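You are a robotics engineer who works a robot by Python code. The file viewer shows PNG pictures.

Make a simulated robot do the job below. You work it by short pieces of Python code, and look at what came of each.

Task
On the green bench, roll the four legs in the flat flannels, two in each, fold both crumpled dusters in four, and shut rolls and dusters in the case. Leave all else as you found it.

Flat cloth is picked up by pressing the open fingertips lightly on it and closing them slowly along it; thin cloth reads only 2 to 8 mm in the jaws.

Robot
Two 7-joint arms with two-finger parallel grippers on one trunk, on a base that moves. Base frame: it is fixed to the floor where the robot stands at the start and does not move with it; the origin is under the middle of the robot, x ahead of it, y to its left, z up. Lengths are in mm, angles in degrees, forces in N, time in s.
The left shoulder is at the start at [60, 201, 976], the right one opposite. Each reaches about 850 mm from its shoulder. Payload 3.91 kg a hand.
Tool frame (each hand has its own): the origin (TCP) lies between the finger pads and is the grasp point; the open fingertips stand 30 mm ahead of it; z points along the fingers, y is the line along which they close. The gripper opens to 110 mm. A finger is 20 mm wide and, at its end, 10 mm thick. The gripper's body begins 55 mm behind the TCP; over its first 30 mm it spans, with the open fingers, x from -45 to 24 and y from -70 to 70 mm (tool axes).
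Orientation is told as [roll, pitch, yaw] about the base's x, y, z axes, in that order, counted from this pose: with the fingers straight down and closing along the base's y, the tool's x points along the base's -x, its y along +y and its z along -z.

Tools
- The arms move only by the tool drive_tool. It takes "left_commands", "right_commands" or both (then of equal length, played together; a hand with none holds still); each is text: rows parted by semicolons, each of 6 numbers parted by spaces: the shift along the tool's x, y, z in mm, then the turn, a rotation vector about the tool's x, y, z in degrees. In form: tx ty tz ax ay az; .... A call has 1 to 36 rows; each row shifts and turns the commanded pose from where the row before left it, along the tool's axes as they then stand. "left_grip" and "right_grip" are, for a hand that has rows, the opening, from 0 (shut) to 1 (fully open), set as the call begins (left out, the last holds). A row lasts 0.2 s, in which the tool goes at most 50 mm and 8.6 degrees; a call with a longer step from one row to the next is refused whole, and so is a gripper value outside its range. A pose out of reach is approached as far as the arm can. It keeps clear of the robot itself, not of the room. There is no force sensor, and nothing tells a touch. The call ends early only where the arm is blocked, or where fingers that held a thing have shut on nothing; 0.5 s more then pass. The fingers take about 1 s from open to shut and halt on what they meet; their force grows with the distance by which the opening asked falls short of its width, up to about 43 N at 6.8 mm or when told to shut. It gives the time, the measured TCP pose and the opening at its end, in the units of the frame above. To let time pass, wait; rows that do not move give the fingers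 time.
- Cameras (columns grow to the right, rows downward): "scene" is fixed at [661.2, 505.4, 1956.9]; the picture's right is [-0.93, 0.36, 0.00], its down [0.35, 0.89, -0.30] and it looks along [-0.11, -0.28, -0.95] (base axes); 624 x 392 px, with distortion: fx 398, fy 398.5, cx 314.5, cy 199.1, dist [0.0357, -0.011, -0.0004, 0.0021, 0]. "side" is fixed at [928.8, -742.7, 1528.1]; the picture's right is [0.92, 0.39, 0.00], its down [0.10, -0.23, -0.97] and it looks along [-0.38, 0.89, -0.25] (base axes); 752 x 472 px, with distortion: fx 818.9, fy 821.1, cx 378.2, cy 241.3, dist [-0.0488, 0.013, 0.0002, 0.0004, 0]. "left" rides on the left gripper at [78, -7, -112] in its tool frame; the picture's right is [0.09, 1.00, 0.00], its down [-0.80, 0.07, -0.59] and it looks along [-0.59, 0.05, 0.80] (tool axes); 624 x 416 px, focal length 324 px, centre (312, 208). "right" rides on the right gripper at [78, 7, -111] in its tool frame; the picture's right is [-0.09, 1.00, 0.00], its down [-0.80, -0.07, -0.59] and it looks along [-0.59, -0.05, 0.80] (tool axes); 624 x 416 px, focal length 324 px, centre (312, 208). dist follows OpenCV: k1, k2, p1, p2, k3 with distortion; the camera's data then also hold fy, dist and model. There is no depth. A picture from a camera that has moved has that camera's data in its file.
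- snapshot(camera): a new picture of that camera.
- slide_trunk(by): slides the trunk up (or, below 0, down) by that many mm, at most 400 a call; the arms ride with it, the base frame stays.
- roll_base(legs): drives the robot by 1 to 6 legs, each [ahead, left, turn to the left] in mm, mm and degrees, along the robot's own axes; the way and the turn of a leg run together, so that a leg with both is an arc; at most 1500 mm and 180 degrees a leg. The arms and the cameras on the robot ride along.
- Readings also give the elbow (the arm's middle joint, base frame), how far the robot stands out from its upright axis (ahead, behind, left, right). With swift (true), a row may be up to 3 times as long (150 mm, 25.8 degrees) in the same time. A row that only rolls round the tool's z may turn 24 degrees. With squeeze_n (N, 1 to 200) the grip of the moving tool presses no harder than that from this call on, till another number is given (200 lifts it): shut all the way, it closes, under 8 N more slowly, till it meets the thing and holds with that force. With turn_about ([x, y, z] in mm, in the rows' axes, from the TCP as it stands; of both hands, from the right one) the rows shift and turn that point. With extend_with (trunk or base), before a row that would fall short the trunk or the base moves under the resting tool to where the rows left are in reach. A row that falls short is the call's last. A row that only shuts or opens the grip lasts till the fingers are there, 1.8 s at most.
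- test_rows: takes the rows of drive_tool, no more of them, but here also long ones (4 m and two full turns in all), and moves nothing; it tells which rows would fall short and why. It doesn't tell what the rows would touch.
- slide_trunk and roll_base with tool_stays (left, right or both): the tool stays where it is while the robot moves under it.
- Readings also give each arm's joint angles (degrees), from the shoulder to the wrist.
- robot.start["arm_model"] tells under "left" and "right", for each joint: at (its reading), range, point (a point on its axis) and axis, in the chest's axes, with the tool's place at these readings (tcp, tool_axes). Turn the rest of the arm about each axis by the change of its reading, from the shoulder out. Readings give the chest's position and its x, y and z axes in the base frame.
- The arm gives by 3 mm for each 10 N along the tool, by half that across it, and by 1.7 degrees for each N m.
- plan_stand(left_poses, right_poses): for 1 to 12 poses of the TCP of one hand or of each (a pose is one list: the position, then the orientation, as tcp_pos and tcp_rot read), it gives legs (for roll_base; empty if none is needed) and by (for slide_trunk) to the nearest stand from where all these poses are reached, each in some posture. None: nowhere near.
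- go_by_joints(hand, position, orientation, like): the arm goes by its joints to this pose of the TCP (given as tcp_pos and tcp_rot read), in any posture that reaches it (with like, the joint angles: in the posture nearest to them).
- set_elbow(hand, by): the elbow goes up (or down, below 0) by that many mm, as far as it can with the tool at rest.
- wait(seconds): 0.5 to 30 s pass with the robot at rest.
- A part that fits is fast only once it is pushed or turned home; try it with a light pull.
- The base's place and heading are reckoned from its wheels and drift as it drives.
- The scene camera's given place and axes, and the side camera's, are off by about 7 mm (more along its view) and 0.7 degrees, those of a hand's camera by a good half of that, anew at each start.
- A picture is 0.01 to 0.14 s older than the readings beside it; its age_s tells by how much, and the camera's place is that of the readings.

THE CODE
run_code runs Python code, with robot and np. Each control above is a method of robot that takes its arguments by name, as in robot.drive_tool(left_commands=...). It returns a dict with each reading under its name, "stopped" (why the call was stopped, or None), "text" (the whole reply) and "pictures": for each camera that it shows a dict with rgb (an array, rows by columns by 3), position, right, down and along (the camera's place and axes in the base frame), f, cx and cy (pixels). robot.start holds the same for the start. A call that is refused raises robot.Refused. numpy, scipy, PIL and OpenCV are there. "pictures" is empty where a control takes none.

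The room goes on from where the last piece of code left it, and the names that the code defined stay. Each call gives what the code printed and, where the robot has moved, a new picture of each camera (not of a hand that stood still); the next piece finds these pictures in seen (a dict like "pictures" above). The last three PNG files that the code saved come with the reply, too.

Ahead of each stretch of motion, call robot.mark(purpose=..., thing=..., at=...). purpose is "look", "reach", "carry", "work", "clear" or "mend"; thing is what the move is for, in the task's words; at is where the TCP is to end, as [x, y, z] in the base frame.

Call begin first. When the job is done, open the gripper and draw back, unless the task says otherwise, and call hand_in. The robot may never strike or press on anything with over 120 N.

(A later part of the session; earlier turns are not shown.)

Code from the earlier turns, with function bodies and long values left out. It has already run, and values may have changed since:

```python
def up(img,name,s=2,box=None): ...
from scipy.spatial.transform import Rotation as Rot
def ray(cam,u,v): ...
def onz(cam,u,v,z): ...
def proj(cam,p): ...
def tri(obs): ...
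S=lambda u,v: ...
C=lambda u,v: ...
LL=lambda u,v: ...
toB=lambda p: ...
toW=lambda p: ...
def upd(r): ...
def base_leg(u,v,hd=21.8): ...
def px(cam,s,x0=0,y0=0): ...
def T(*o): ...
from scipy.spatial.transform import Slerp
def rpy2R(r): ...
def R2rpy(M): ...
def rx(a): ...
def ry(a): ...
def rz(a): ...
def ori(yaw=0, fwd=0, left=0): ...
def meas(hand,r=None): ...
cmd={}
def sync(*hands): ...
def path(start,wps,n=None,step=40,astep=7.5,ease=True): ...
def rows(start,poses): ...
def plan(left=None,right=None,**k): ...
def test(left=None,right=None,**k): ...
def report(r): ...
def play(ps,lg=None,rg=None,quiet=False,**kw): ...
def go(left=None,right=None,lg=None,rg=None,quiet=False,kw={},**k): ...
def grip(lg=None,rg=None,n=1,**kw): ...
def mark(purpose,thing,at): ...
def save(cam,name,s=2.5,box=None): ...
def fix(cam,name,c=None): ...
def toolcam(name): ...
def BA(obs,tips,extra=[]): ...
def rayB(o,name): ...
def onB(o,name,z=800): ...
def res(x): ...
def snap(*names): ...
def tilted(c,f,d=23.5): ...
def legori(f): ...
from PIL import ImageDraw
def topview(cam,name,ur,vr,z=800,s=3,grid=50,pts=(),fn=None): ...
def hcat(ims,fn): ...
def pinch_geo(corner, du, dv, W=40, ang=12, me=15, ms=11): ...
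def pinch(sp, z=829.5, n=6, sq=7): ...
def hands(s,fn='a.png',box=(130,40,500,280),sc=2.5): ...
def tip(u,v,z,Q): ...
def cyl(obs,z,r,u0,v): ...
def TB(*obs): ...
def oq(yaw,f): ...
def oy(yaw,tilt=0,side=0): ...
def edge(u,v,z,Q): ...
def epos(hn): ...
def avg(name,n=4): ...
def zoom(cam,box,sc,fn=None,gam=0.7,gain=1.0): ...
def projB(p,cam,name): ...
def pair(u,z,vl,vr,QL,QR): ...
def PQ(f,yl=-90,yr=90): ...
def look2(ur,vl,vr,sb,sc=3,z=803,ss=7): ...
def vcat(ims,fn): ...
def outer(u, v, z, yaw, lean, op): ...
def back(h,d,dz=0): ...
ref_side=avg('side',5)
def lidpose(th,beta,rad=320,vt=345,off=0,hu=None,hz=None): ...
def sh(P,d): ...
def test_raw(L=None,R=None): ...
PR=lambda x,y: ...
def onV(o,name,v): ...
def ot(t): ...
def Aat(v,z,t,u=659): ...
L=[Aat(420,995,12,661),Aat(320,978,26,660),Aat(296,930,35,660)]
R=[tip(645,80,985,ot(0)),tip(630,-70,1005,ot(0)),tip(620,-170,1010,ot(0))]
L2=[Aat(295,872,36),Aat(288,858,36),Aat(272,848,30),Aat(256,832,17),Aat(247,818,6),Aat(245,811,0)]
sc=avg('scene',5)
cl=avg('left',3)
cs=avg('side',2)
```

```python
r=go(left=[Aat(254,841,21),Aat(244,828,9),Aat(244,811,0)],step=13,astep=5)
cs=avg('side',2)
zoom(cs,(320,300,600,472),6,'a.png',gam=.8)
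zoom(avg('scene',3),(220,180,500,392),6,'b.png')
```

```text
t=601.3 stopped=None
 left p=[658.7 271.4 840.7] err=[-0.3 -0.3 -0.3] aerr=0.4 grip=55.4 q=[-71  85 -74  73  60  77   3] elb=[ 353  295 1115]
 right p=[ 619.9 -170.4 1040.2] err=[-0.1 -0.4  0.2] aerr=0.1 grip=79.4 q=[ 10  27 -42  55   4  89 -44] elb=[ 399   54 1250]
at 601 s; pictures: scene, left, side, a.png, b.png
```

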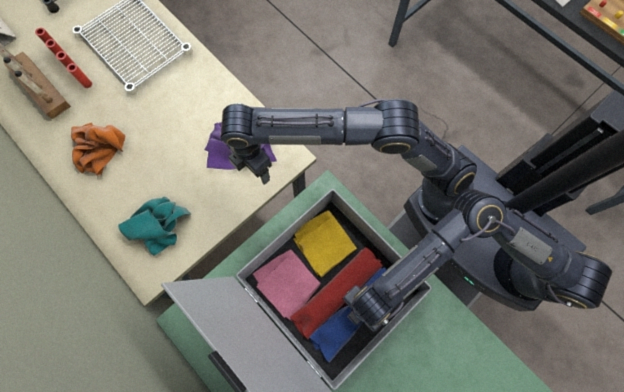

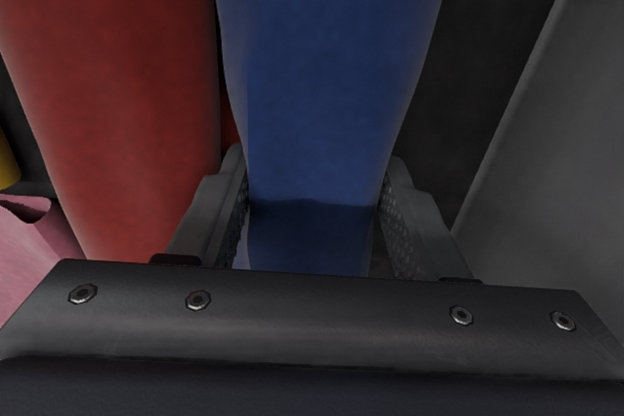

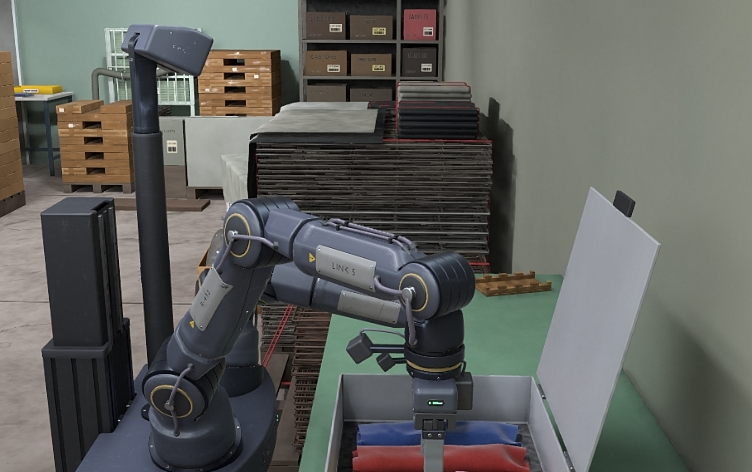

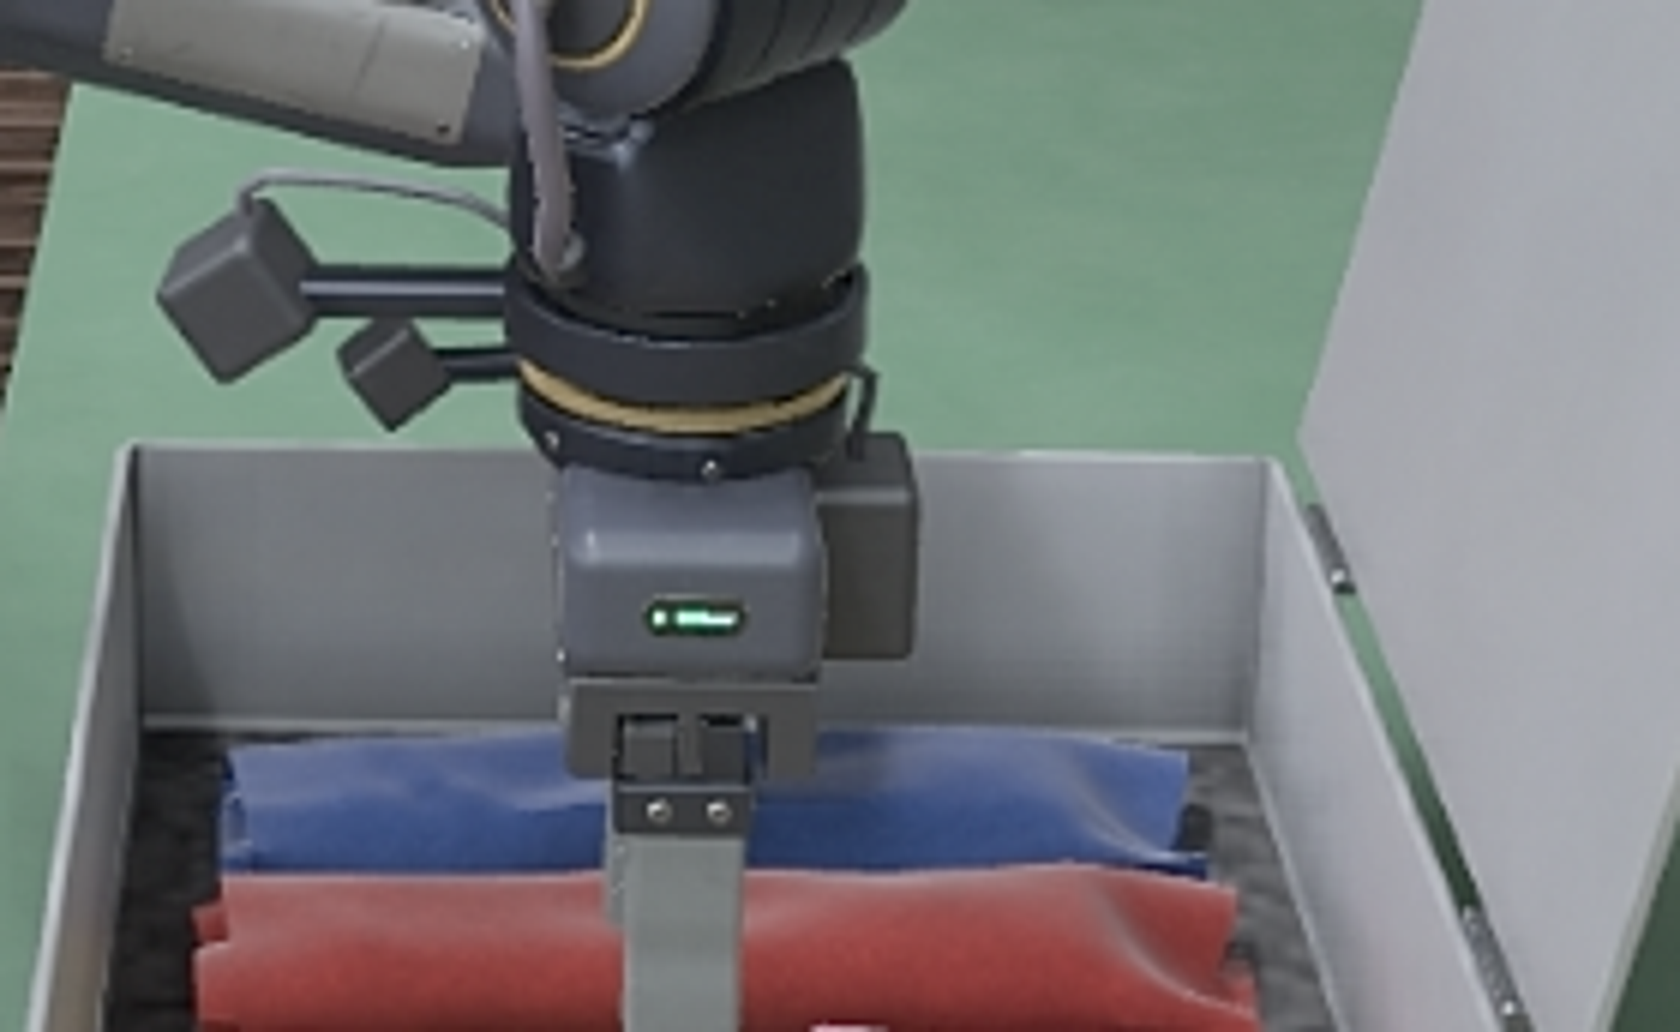

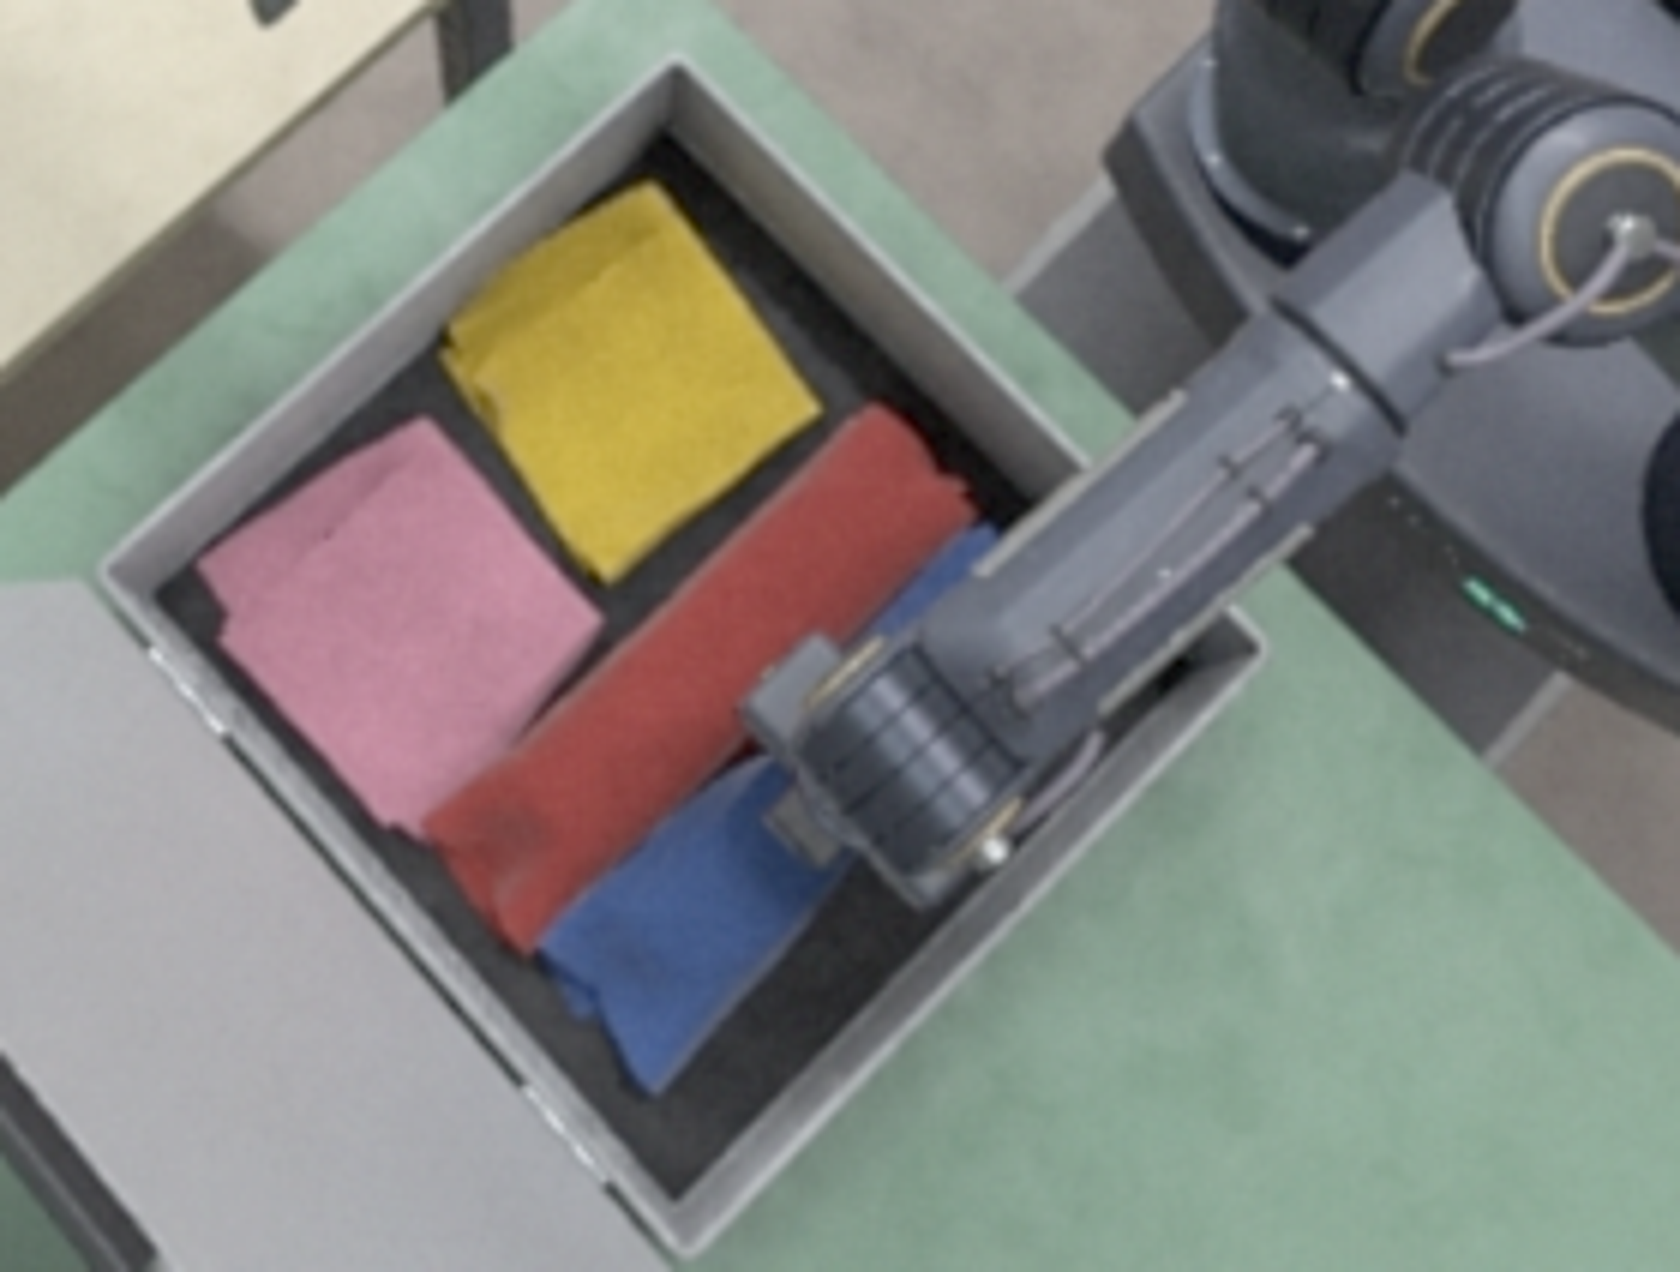

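```python
mark('clear','blue roll',(665,285,990))
r=go(left=[tip(659,274.5,811,ot(0))],lg=74,n=4,quiet=True)
r=go(left=[tip(659,275,870,ot(0)),tip(665,285,960,ot(0))],step=30)
cl=avg('left',3);cs=avg('side',2)
zoom(cl,(0,0,624,290),3,'a.png',gam=.7)
zoom(avg('scene',3),(220,180,500,392),6,'b.png')
zoom(cs,(320,340,600,472),6,'c.png',gam=.8)
```

```text
t=609.2 stopped=None
 left p=[665.4 284.9 990.7] err=[ 0.4 -0.1  0.7] aerr=0.4 grip=74.2 q=[-70  73 -82  62  51  94   7] elb=[ 354  333 1173]
 right p=[ 619.9 -170.5 1040.3] err=[-0.1 -0.5  0.3] aerr=0.1 grip=79.4 q=[ 10  27 -42  54   4  90 -44] elb=[ 399   54 1249]
at 609 s; pictures: scene, left, side, a.png, b.png, c.png
```

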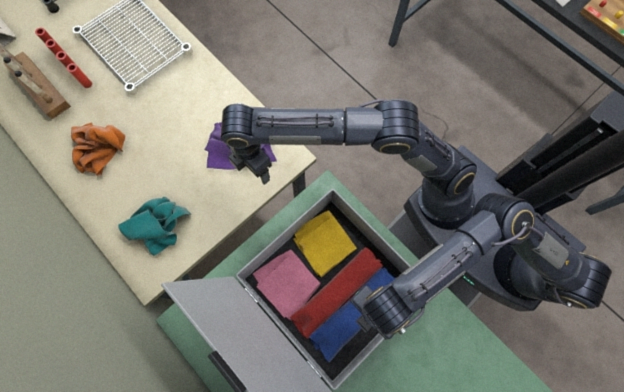

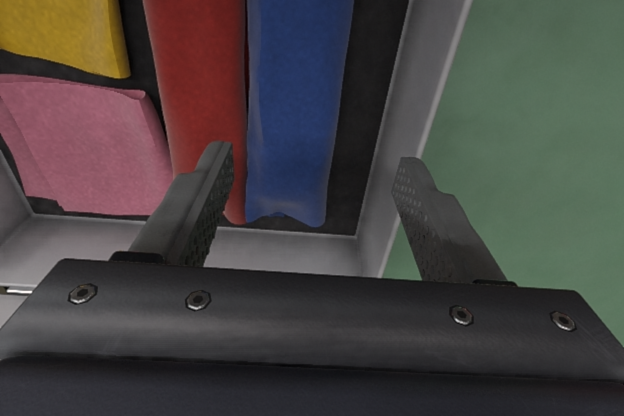

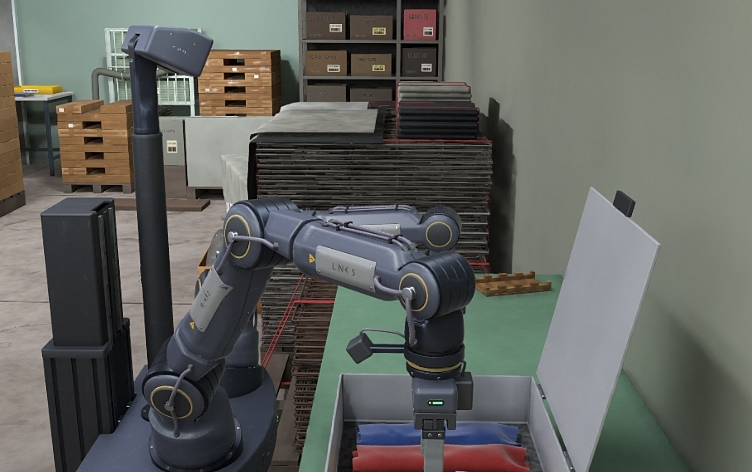

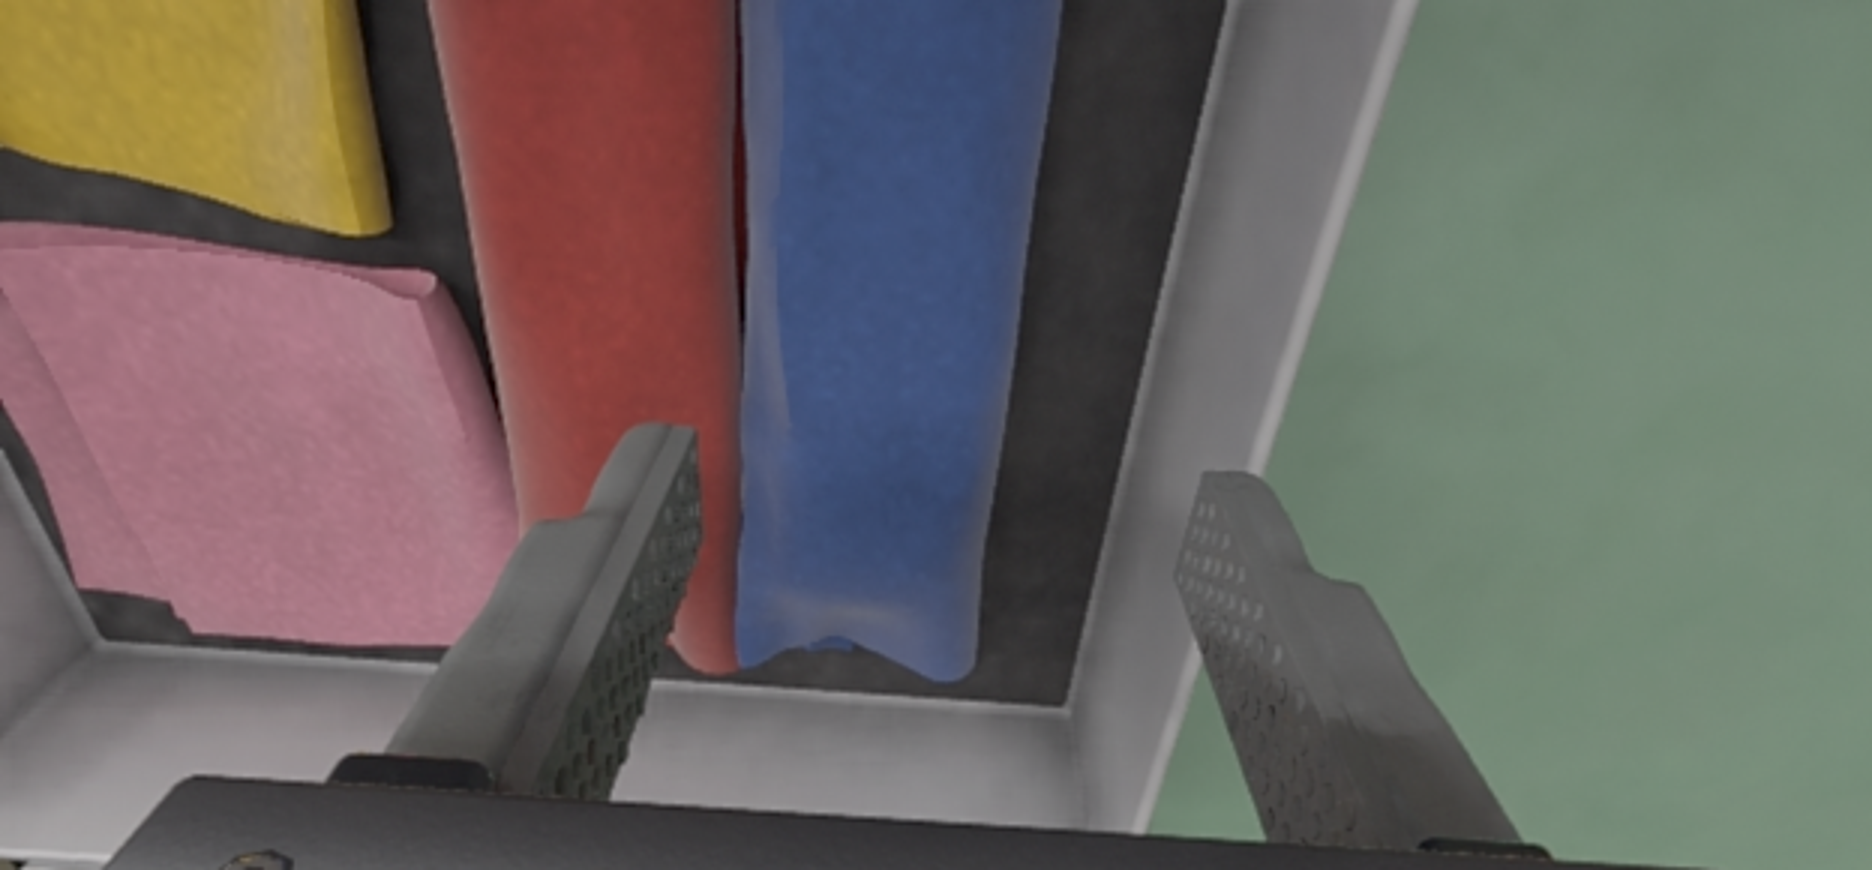

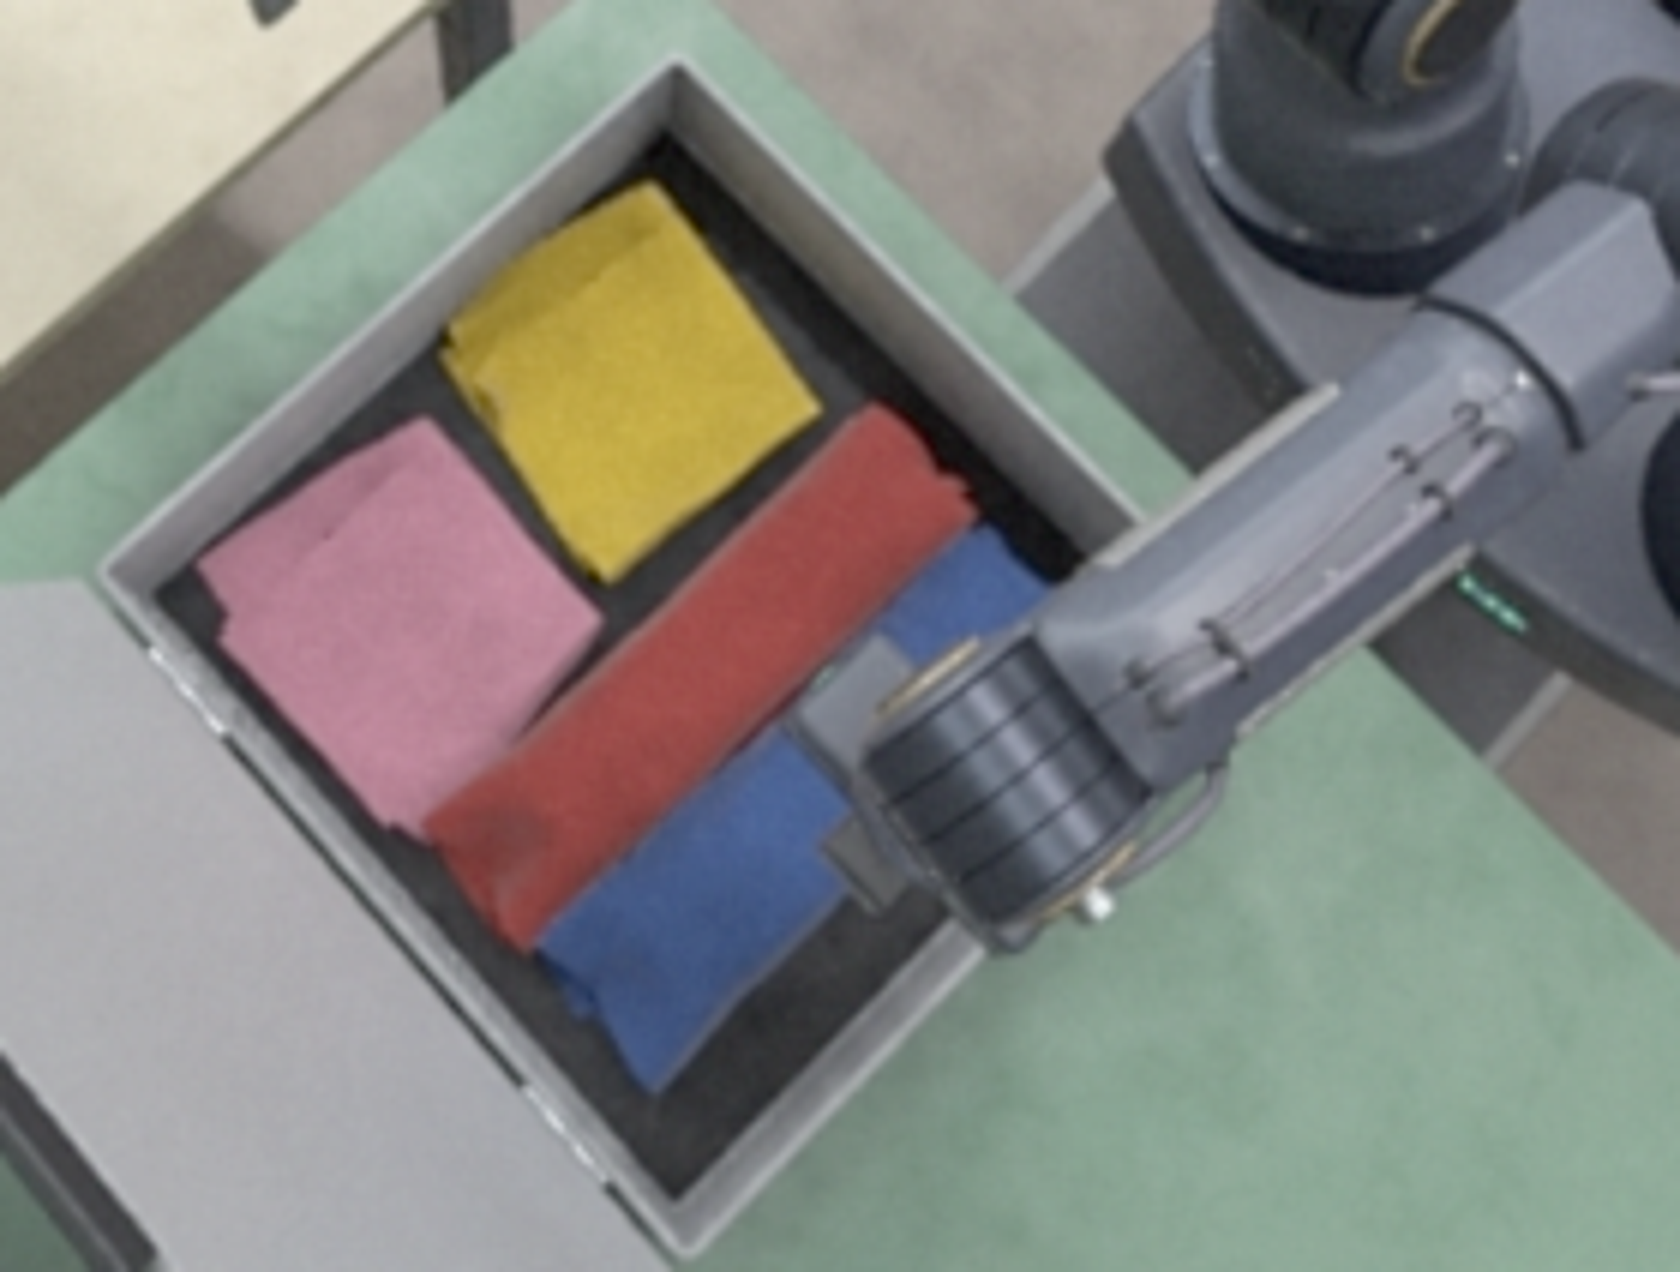

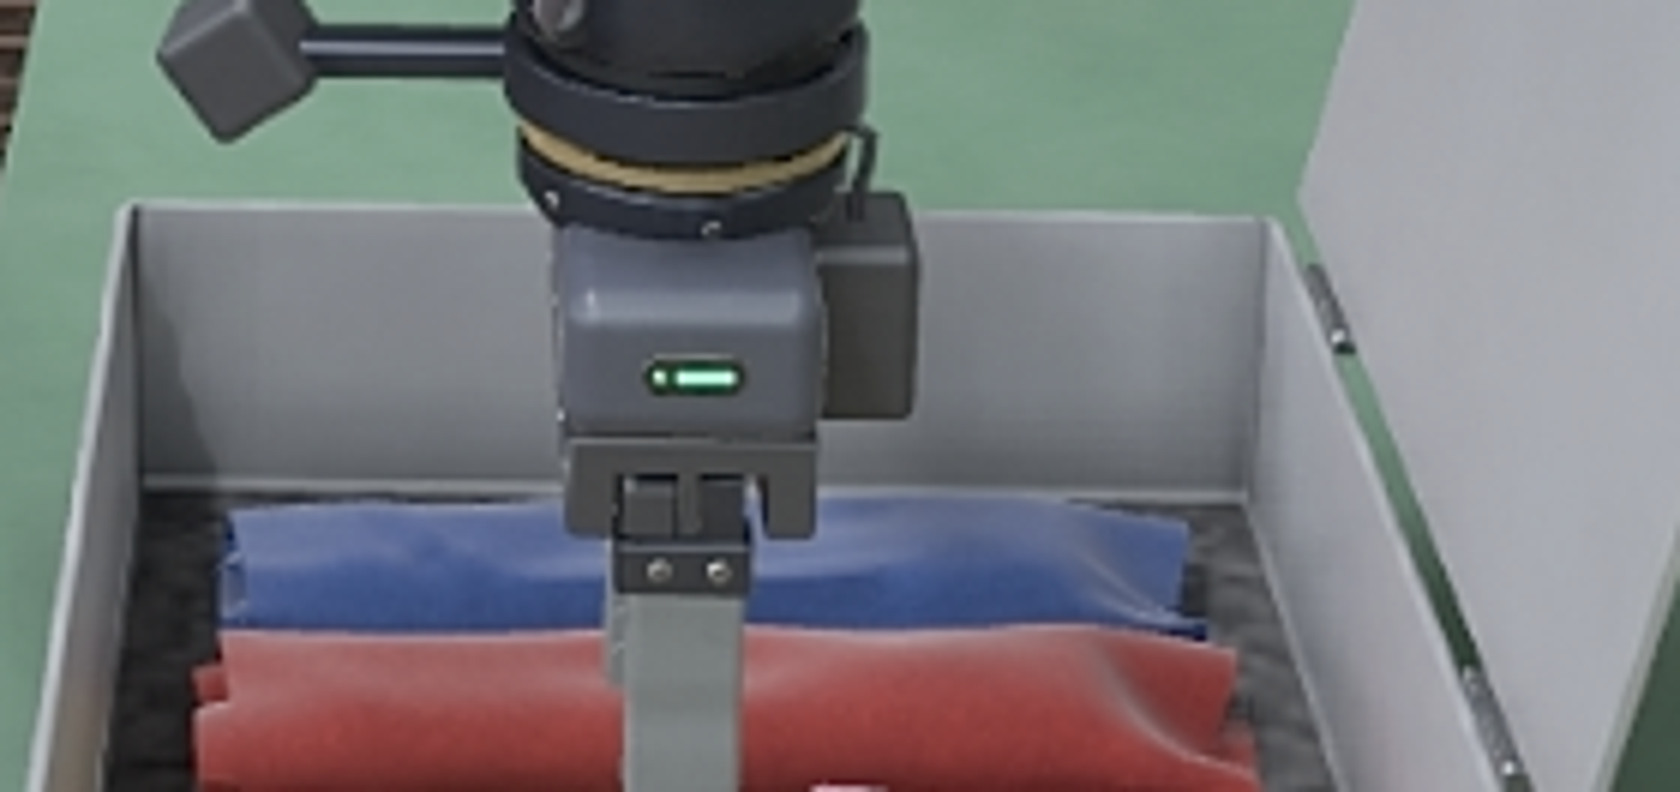

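```python
P=px(cl,3,0,0)
for z in (897,900): print(z,'rim outer',onB(P(1418,0),'left',z),onB(P(1146,835),'left',z),'inner',onB(P(1395,0),'left',z))
print('floor corner +v',onB(P(1068,712),'left',805),'floor corner -v',onB(P(98,648),'left',805),'floor',onB(P(1232,0),'left',805))
zoom(ref_side,(520,175,680,420),6,'a.png',gam=.9)
zoom(ref_side,(560,180,680,280),14,'b.png',gam=.9)
```

```text
897 rim outer [598.6 359.4 897. ] [808.3 354.8 897. ] inner [598.9 355.6 897. ]
900 rim outer [598.5 358.2 900. ] [804.9 353.6 900. ] inner [598.7 354.4 900. ]
floor corner +v [842.8 346.3 805. ] floor corner -v [836.5 -21.1 805. ] floor [605.8 351.9 805. ]
at 609 s; pictures: a.png, b.png
```

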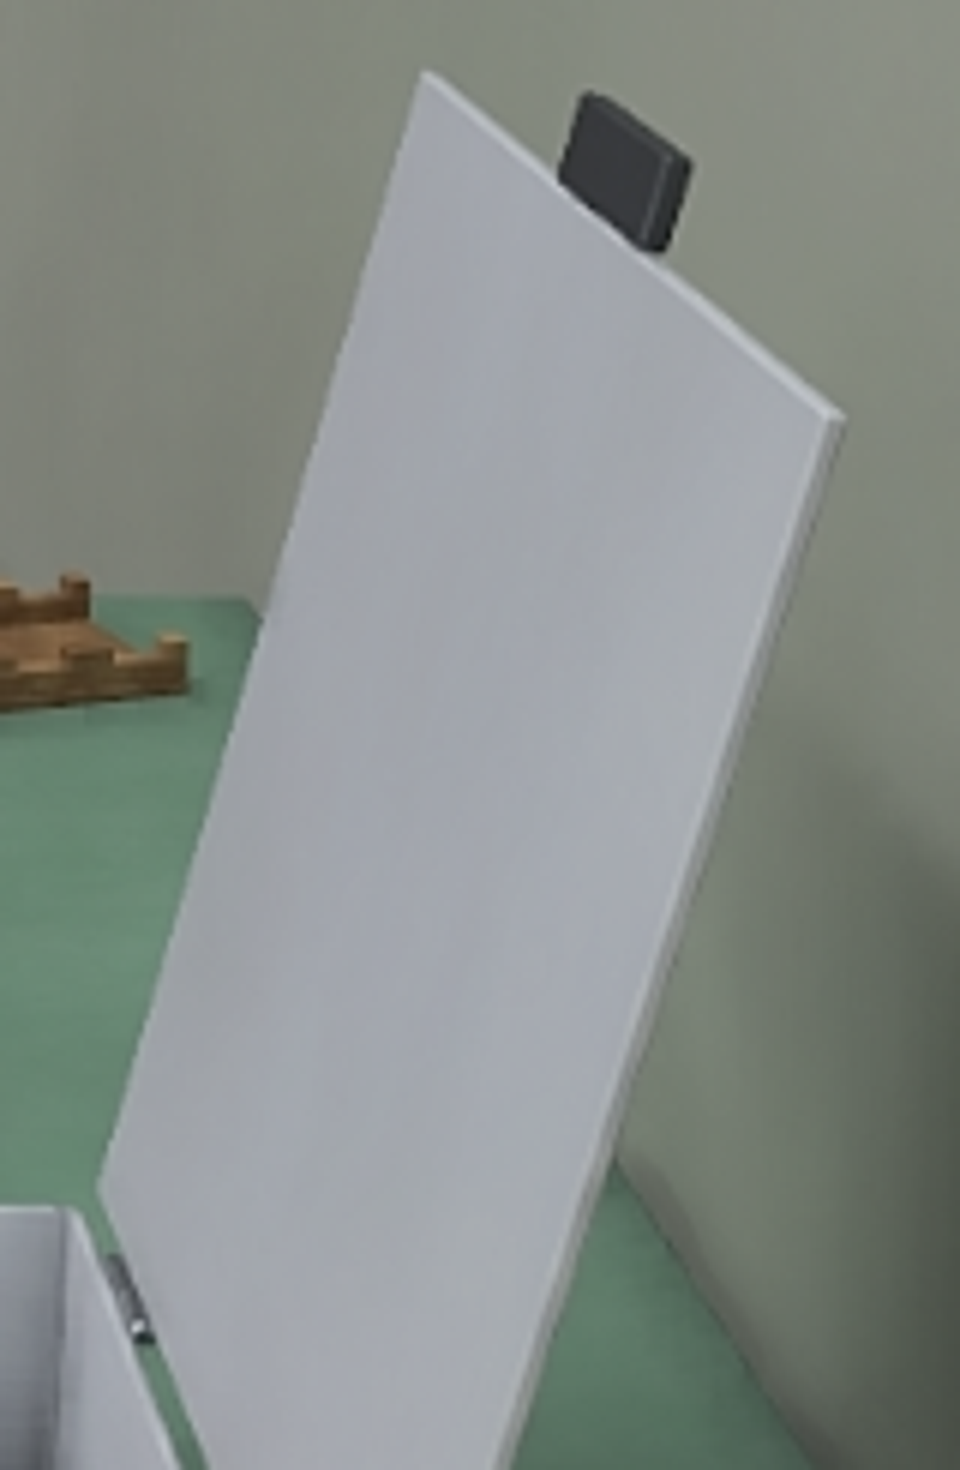

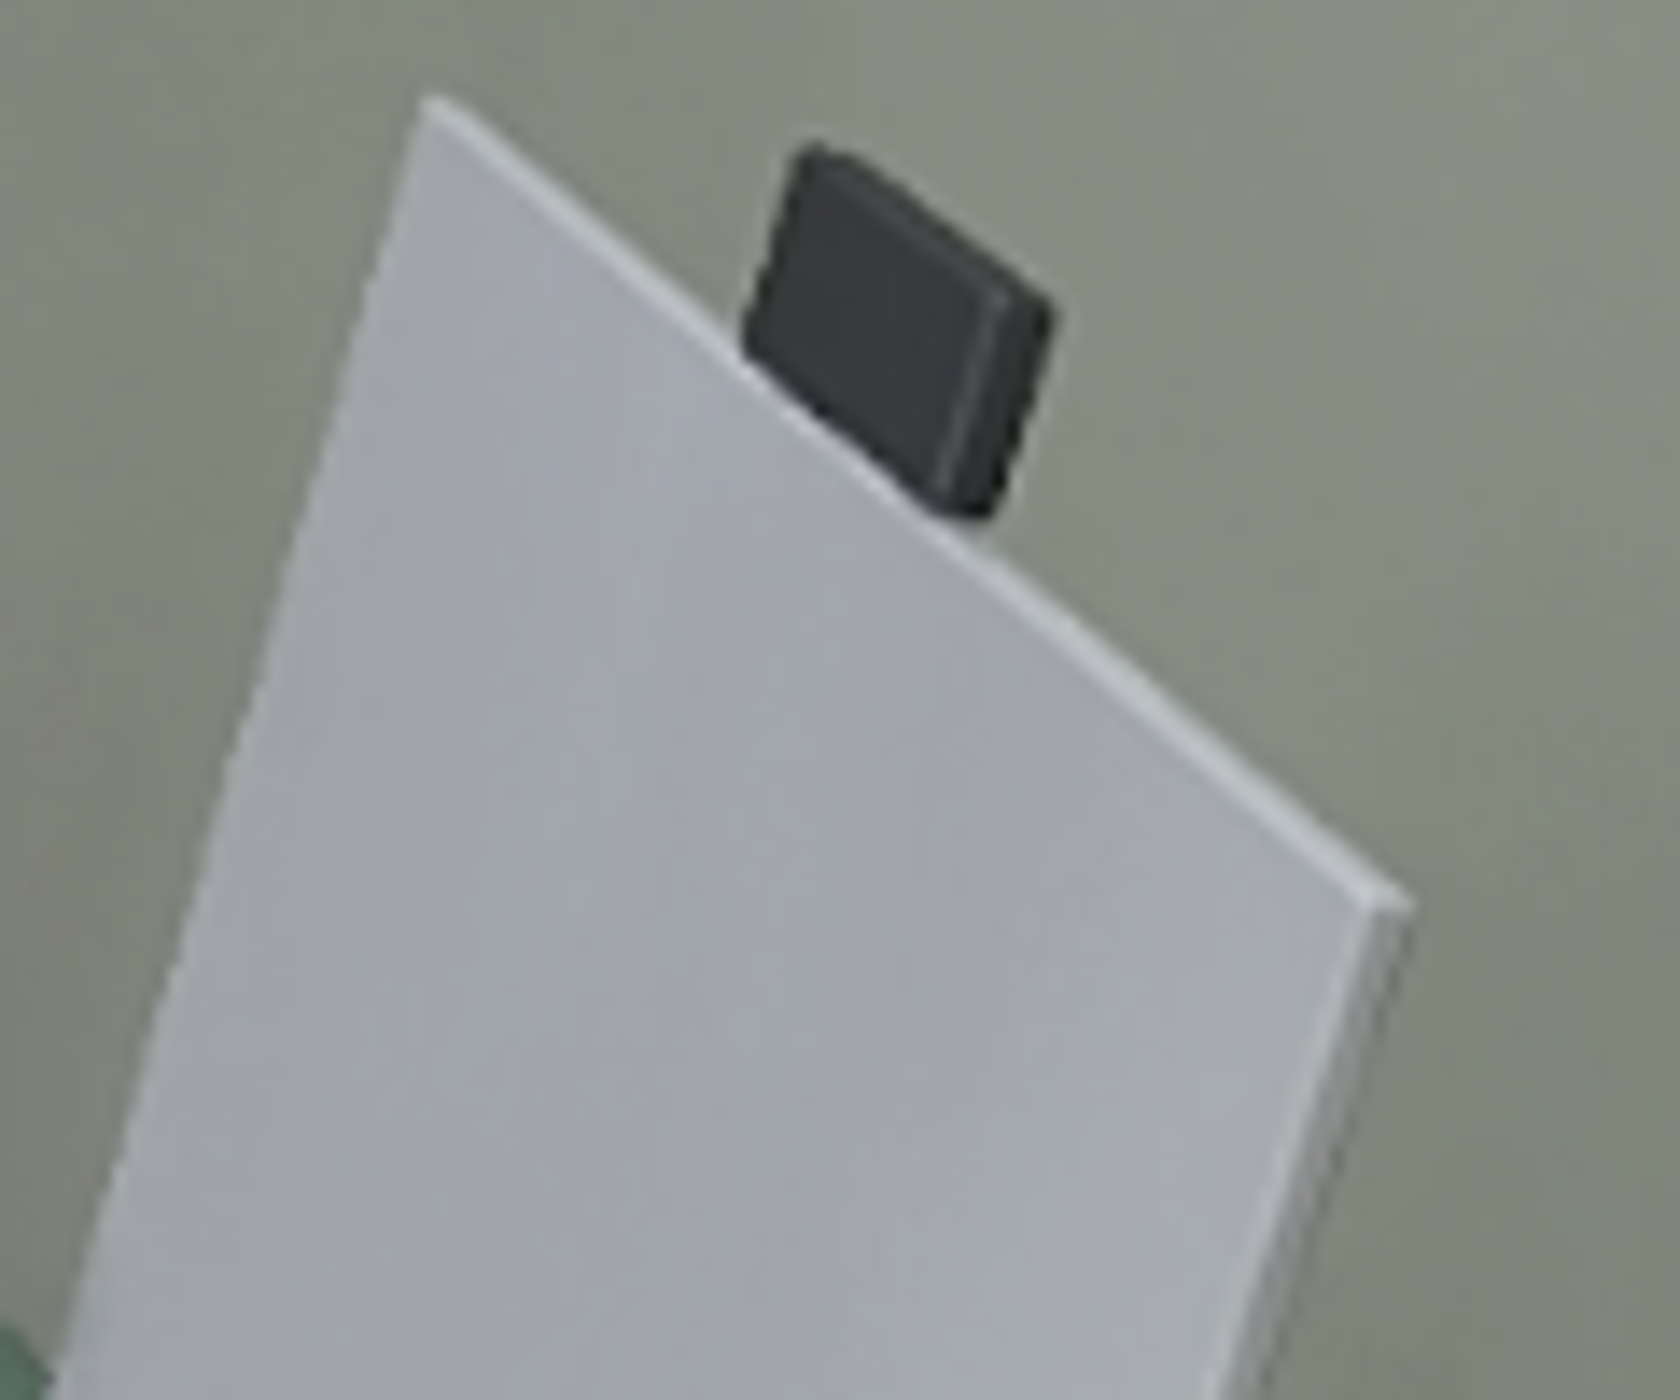

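```python
Pa=px(ref_side,6,520,175);Pb=px(ref_side,14,560,180)
top=onV(Pb(424,95),'side',362);bot=onV(Pa(99,1190),'side',362);rimo=onV(Pa(80,1209),'side',362)
print(top,bot,rimo,'hinge',onV(Pa(113,1258),'side',325))
print('len',np.linalg.norm(top-bot),'ang',90+np.degrees(np.arctan2(top[0]-bot[0],top[2]-bot[2])))
print('thick',onV(Pb(1372,905),'side',-11),onV(Pb(1415,910),'side',-11))
O=np.array([852.5,352.8,899.5]);Rc=rz(-1.3)
def fork(th,beta,d,w=40,rad=312,dn=0):
    t=np.radians(th);rr=np.array([-np.cos(t),0,np.sin(t)]);nn=np.array([np.sin(t),0,np.cos(t)])
    Q=ry(th)@ori(0,0,-(90-beta))
    K=rad*rr+np.array([0,-d,0])+(dn-max(d,0)*np.tan(np.radians(max(beta,0))))*nn
    c=K-w/2*Q[:,1]
    return tip(*(O+Rc@c),Rc@Q)
TH=[102.5,90,75,60,45,30,15,6];BE=[-30,-25,-14,0,15,30,42,45];DD=[38,38,32,26,22,20,16,14]
def fk(th,dn=0): return fork(th,np.interp(-th,-np.array(TH),BE),np.interp(-th,-np.array(TH),DD),dn=dn)
F0=fk(102.5,-9);pre=(F0[0]-75*F0[1][:,2],F0[1])
print(F0,pre[0])
mid=(np.array([740,440,1130.]),Slerp([0,1],Rot.from_matrix([cmd['left'][1],pre[1]]))(0.55).as_matrix())
print(np.degrees(Rot.from_matrix(cmd['left'][1].T@pre[1]).magnitude()))
app=plan([mid,pre],None,step=45,astep=8)['left'];print(len(app))
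print(test_raw(app+[F0]+[fk(t) for t in (95,85,75,65,55,45,35,25,15,6)])[:400])
```

```text
[ 937.8  362.  1253.4] [862.8 362.  903.2] [857.3 362.  896.9] hinge [860.9 325.  897.6]
len 358.14052935901293 ang 102.08654397858953
thick [ 937.4  -11.  1250.9] [ 941.5  -11.  1250.4]
(array([ 913.4,  349.4, 1205.6]), array([[ 0.2, -0.9,  0.5],
       [-0. , -0.5, -0.9],
       [ 1. ,  0.2, -0.1]])) [ 878.3  415.2 1213.7]
143.5955004919533
19
every row is in reach
at 609 s; pictures: scene, side
```

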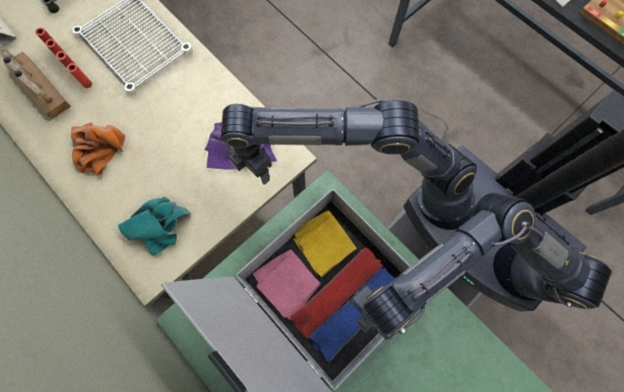

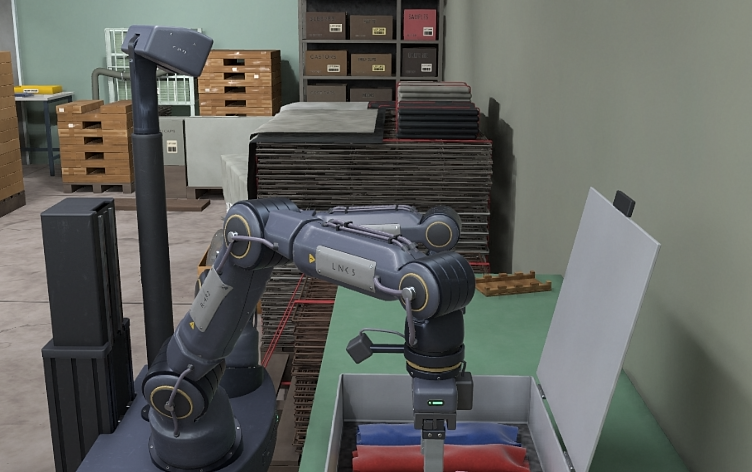

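```python
O=np.array([853.3,352.6,898.5]);TH[0]=102.1
F0=fk(102.1,-9);pre=(F0[0]-70*F0[1][:,2],F0[1])
mark('reach','lid of the case',F0[0])
r=go(left=[mid,pre],lg=40,step=45,astep=8)
cl=avg('left',2)
im=zoom(cl,(0,0,624,300),3,gam=.7);d=ImageDraw.Draw(im)
t=np.radians(102.1)
for rad in range(100,361,20):
    p=O+Rc@(rad*np.array([-np.cos(t),0,np.sin(t)]));x,y=(projB(p,cl,'left')+.5)*3
    d.ellipse([x-4,y-4,x+4,y+4],outline='red')
im.save('a.png')
zoom(avg('side',2),(480,150,700,300),8,'b.png',gam=.9)
zoom(avg('scene',3),(150,180,500,392),5,'c.png')
```

```text
t=613.5 stopped=None
 left p=[ 879.7  410.  1212.4] err=[ 0.4 -0.6  0.1] aerr=0.2 grip=40.3 q=[-26  48 -45  47  95  68 105] elb=[ 471  557 1225]
 right p=[ 619.7 -170.4 1040.3] err=[-0.3 -0.4  0.3] aerr=0.1 grip=79.4 q=[ 10  27 -42  54   4  89 -44] elb=[ 398   53 1249]
at 613 s; pictures: scene, left, side, a.png, b.png, c.png
```

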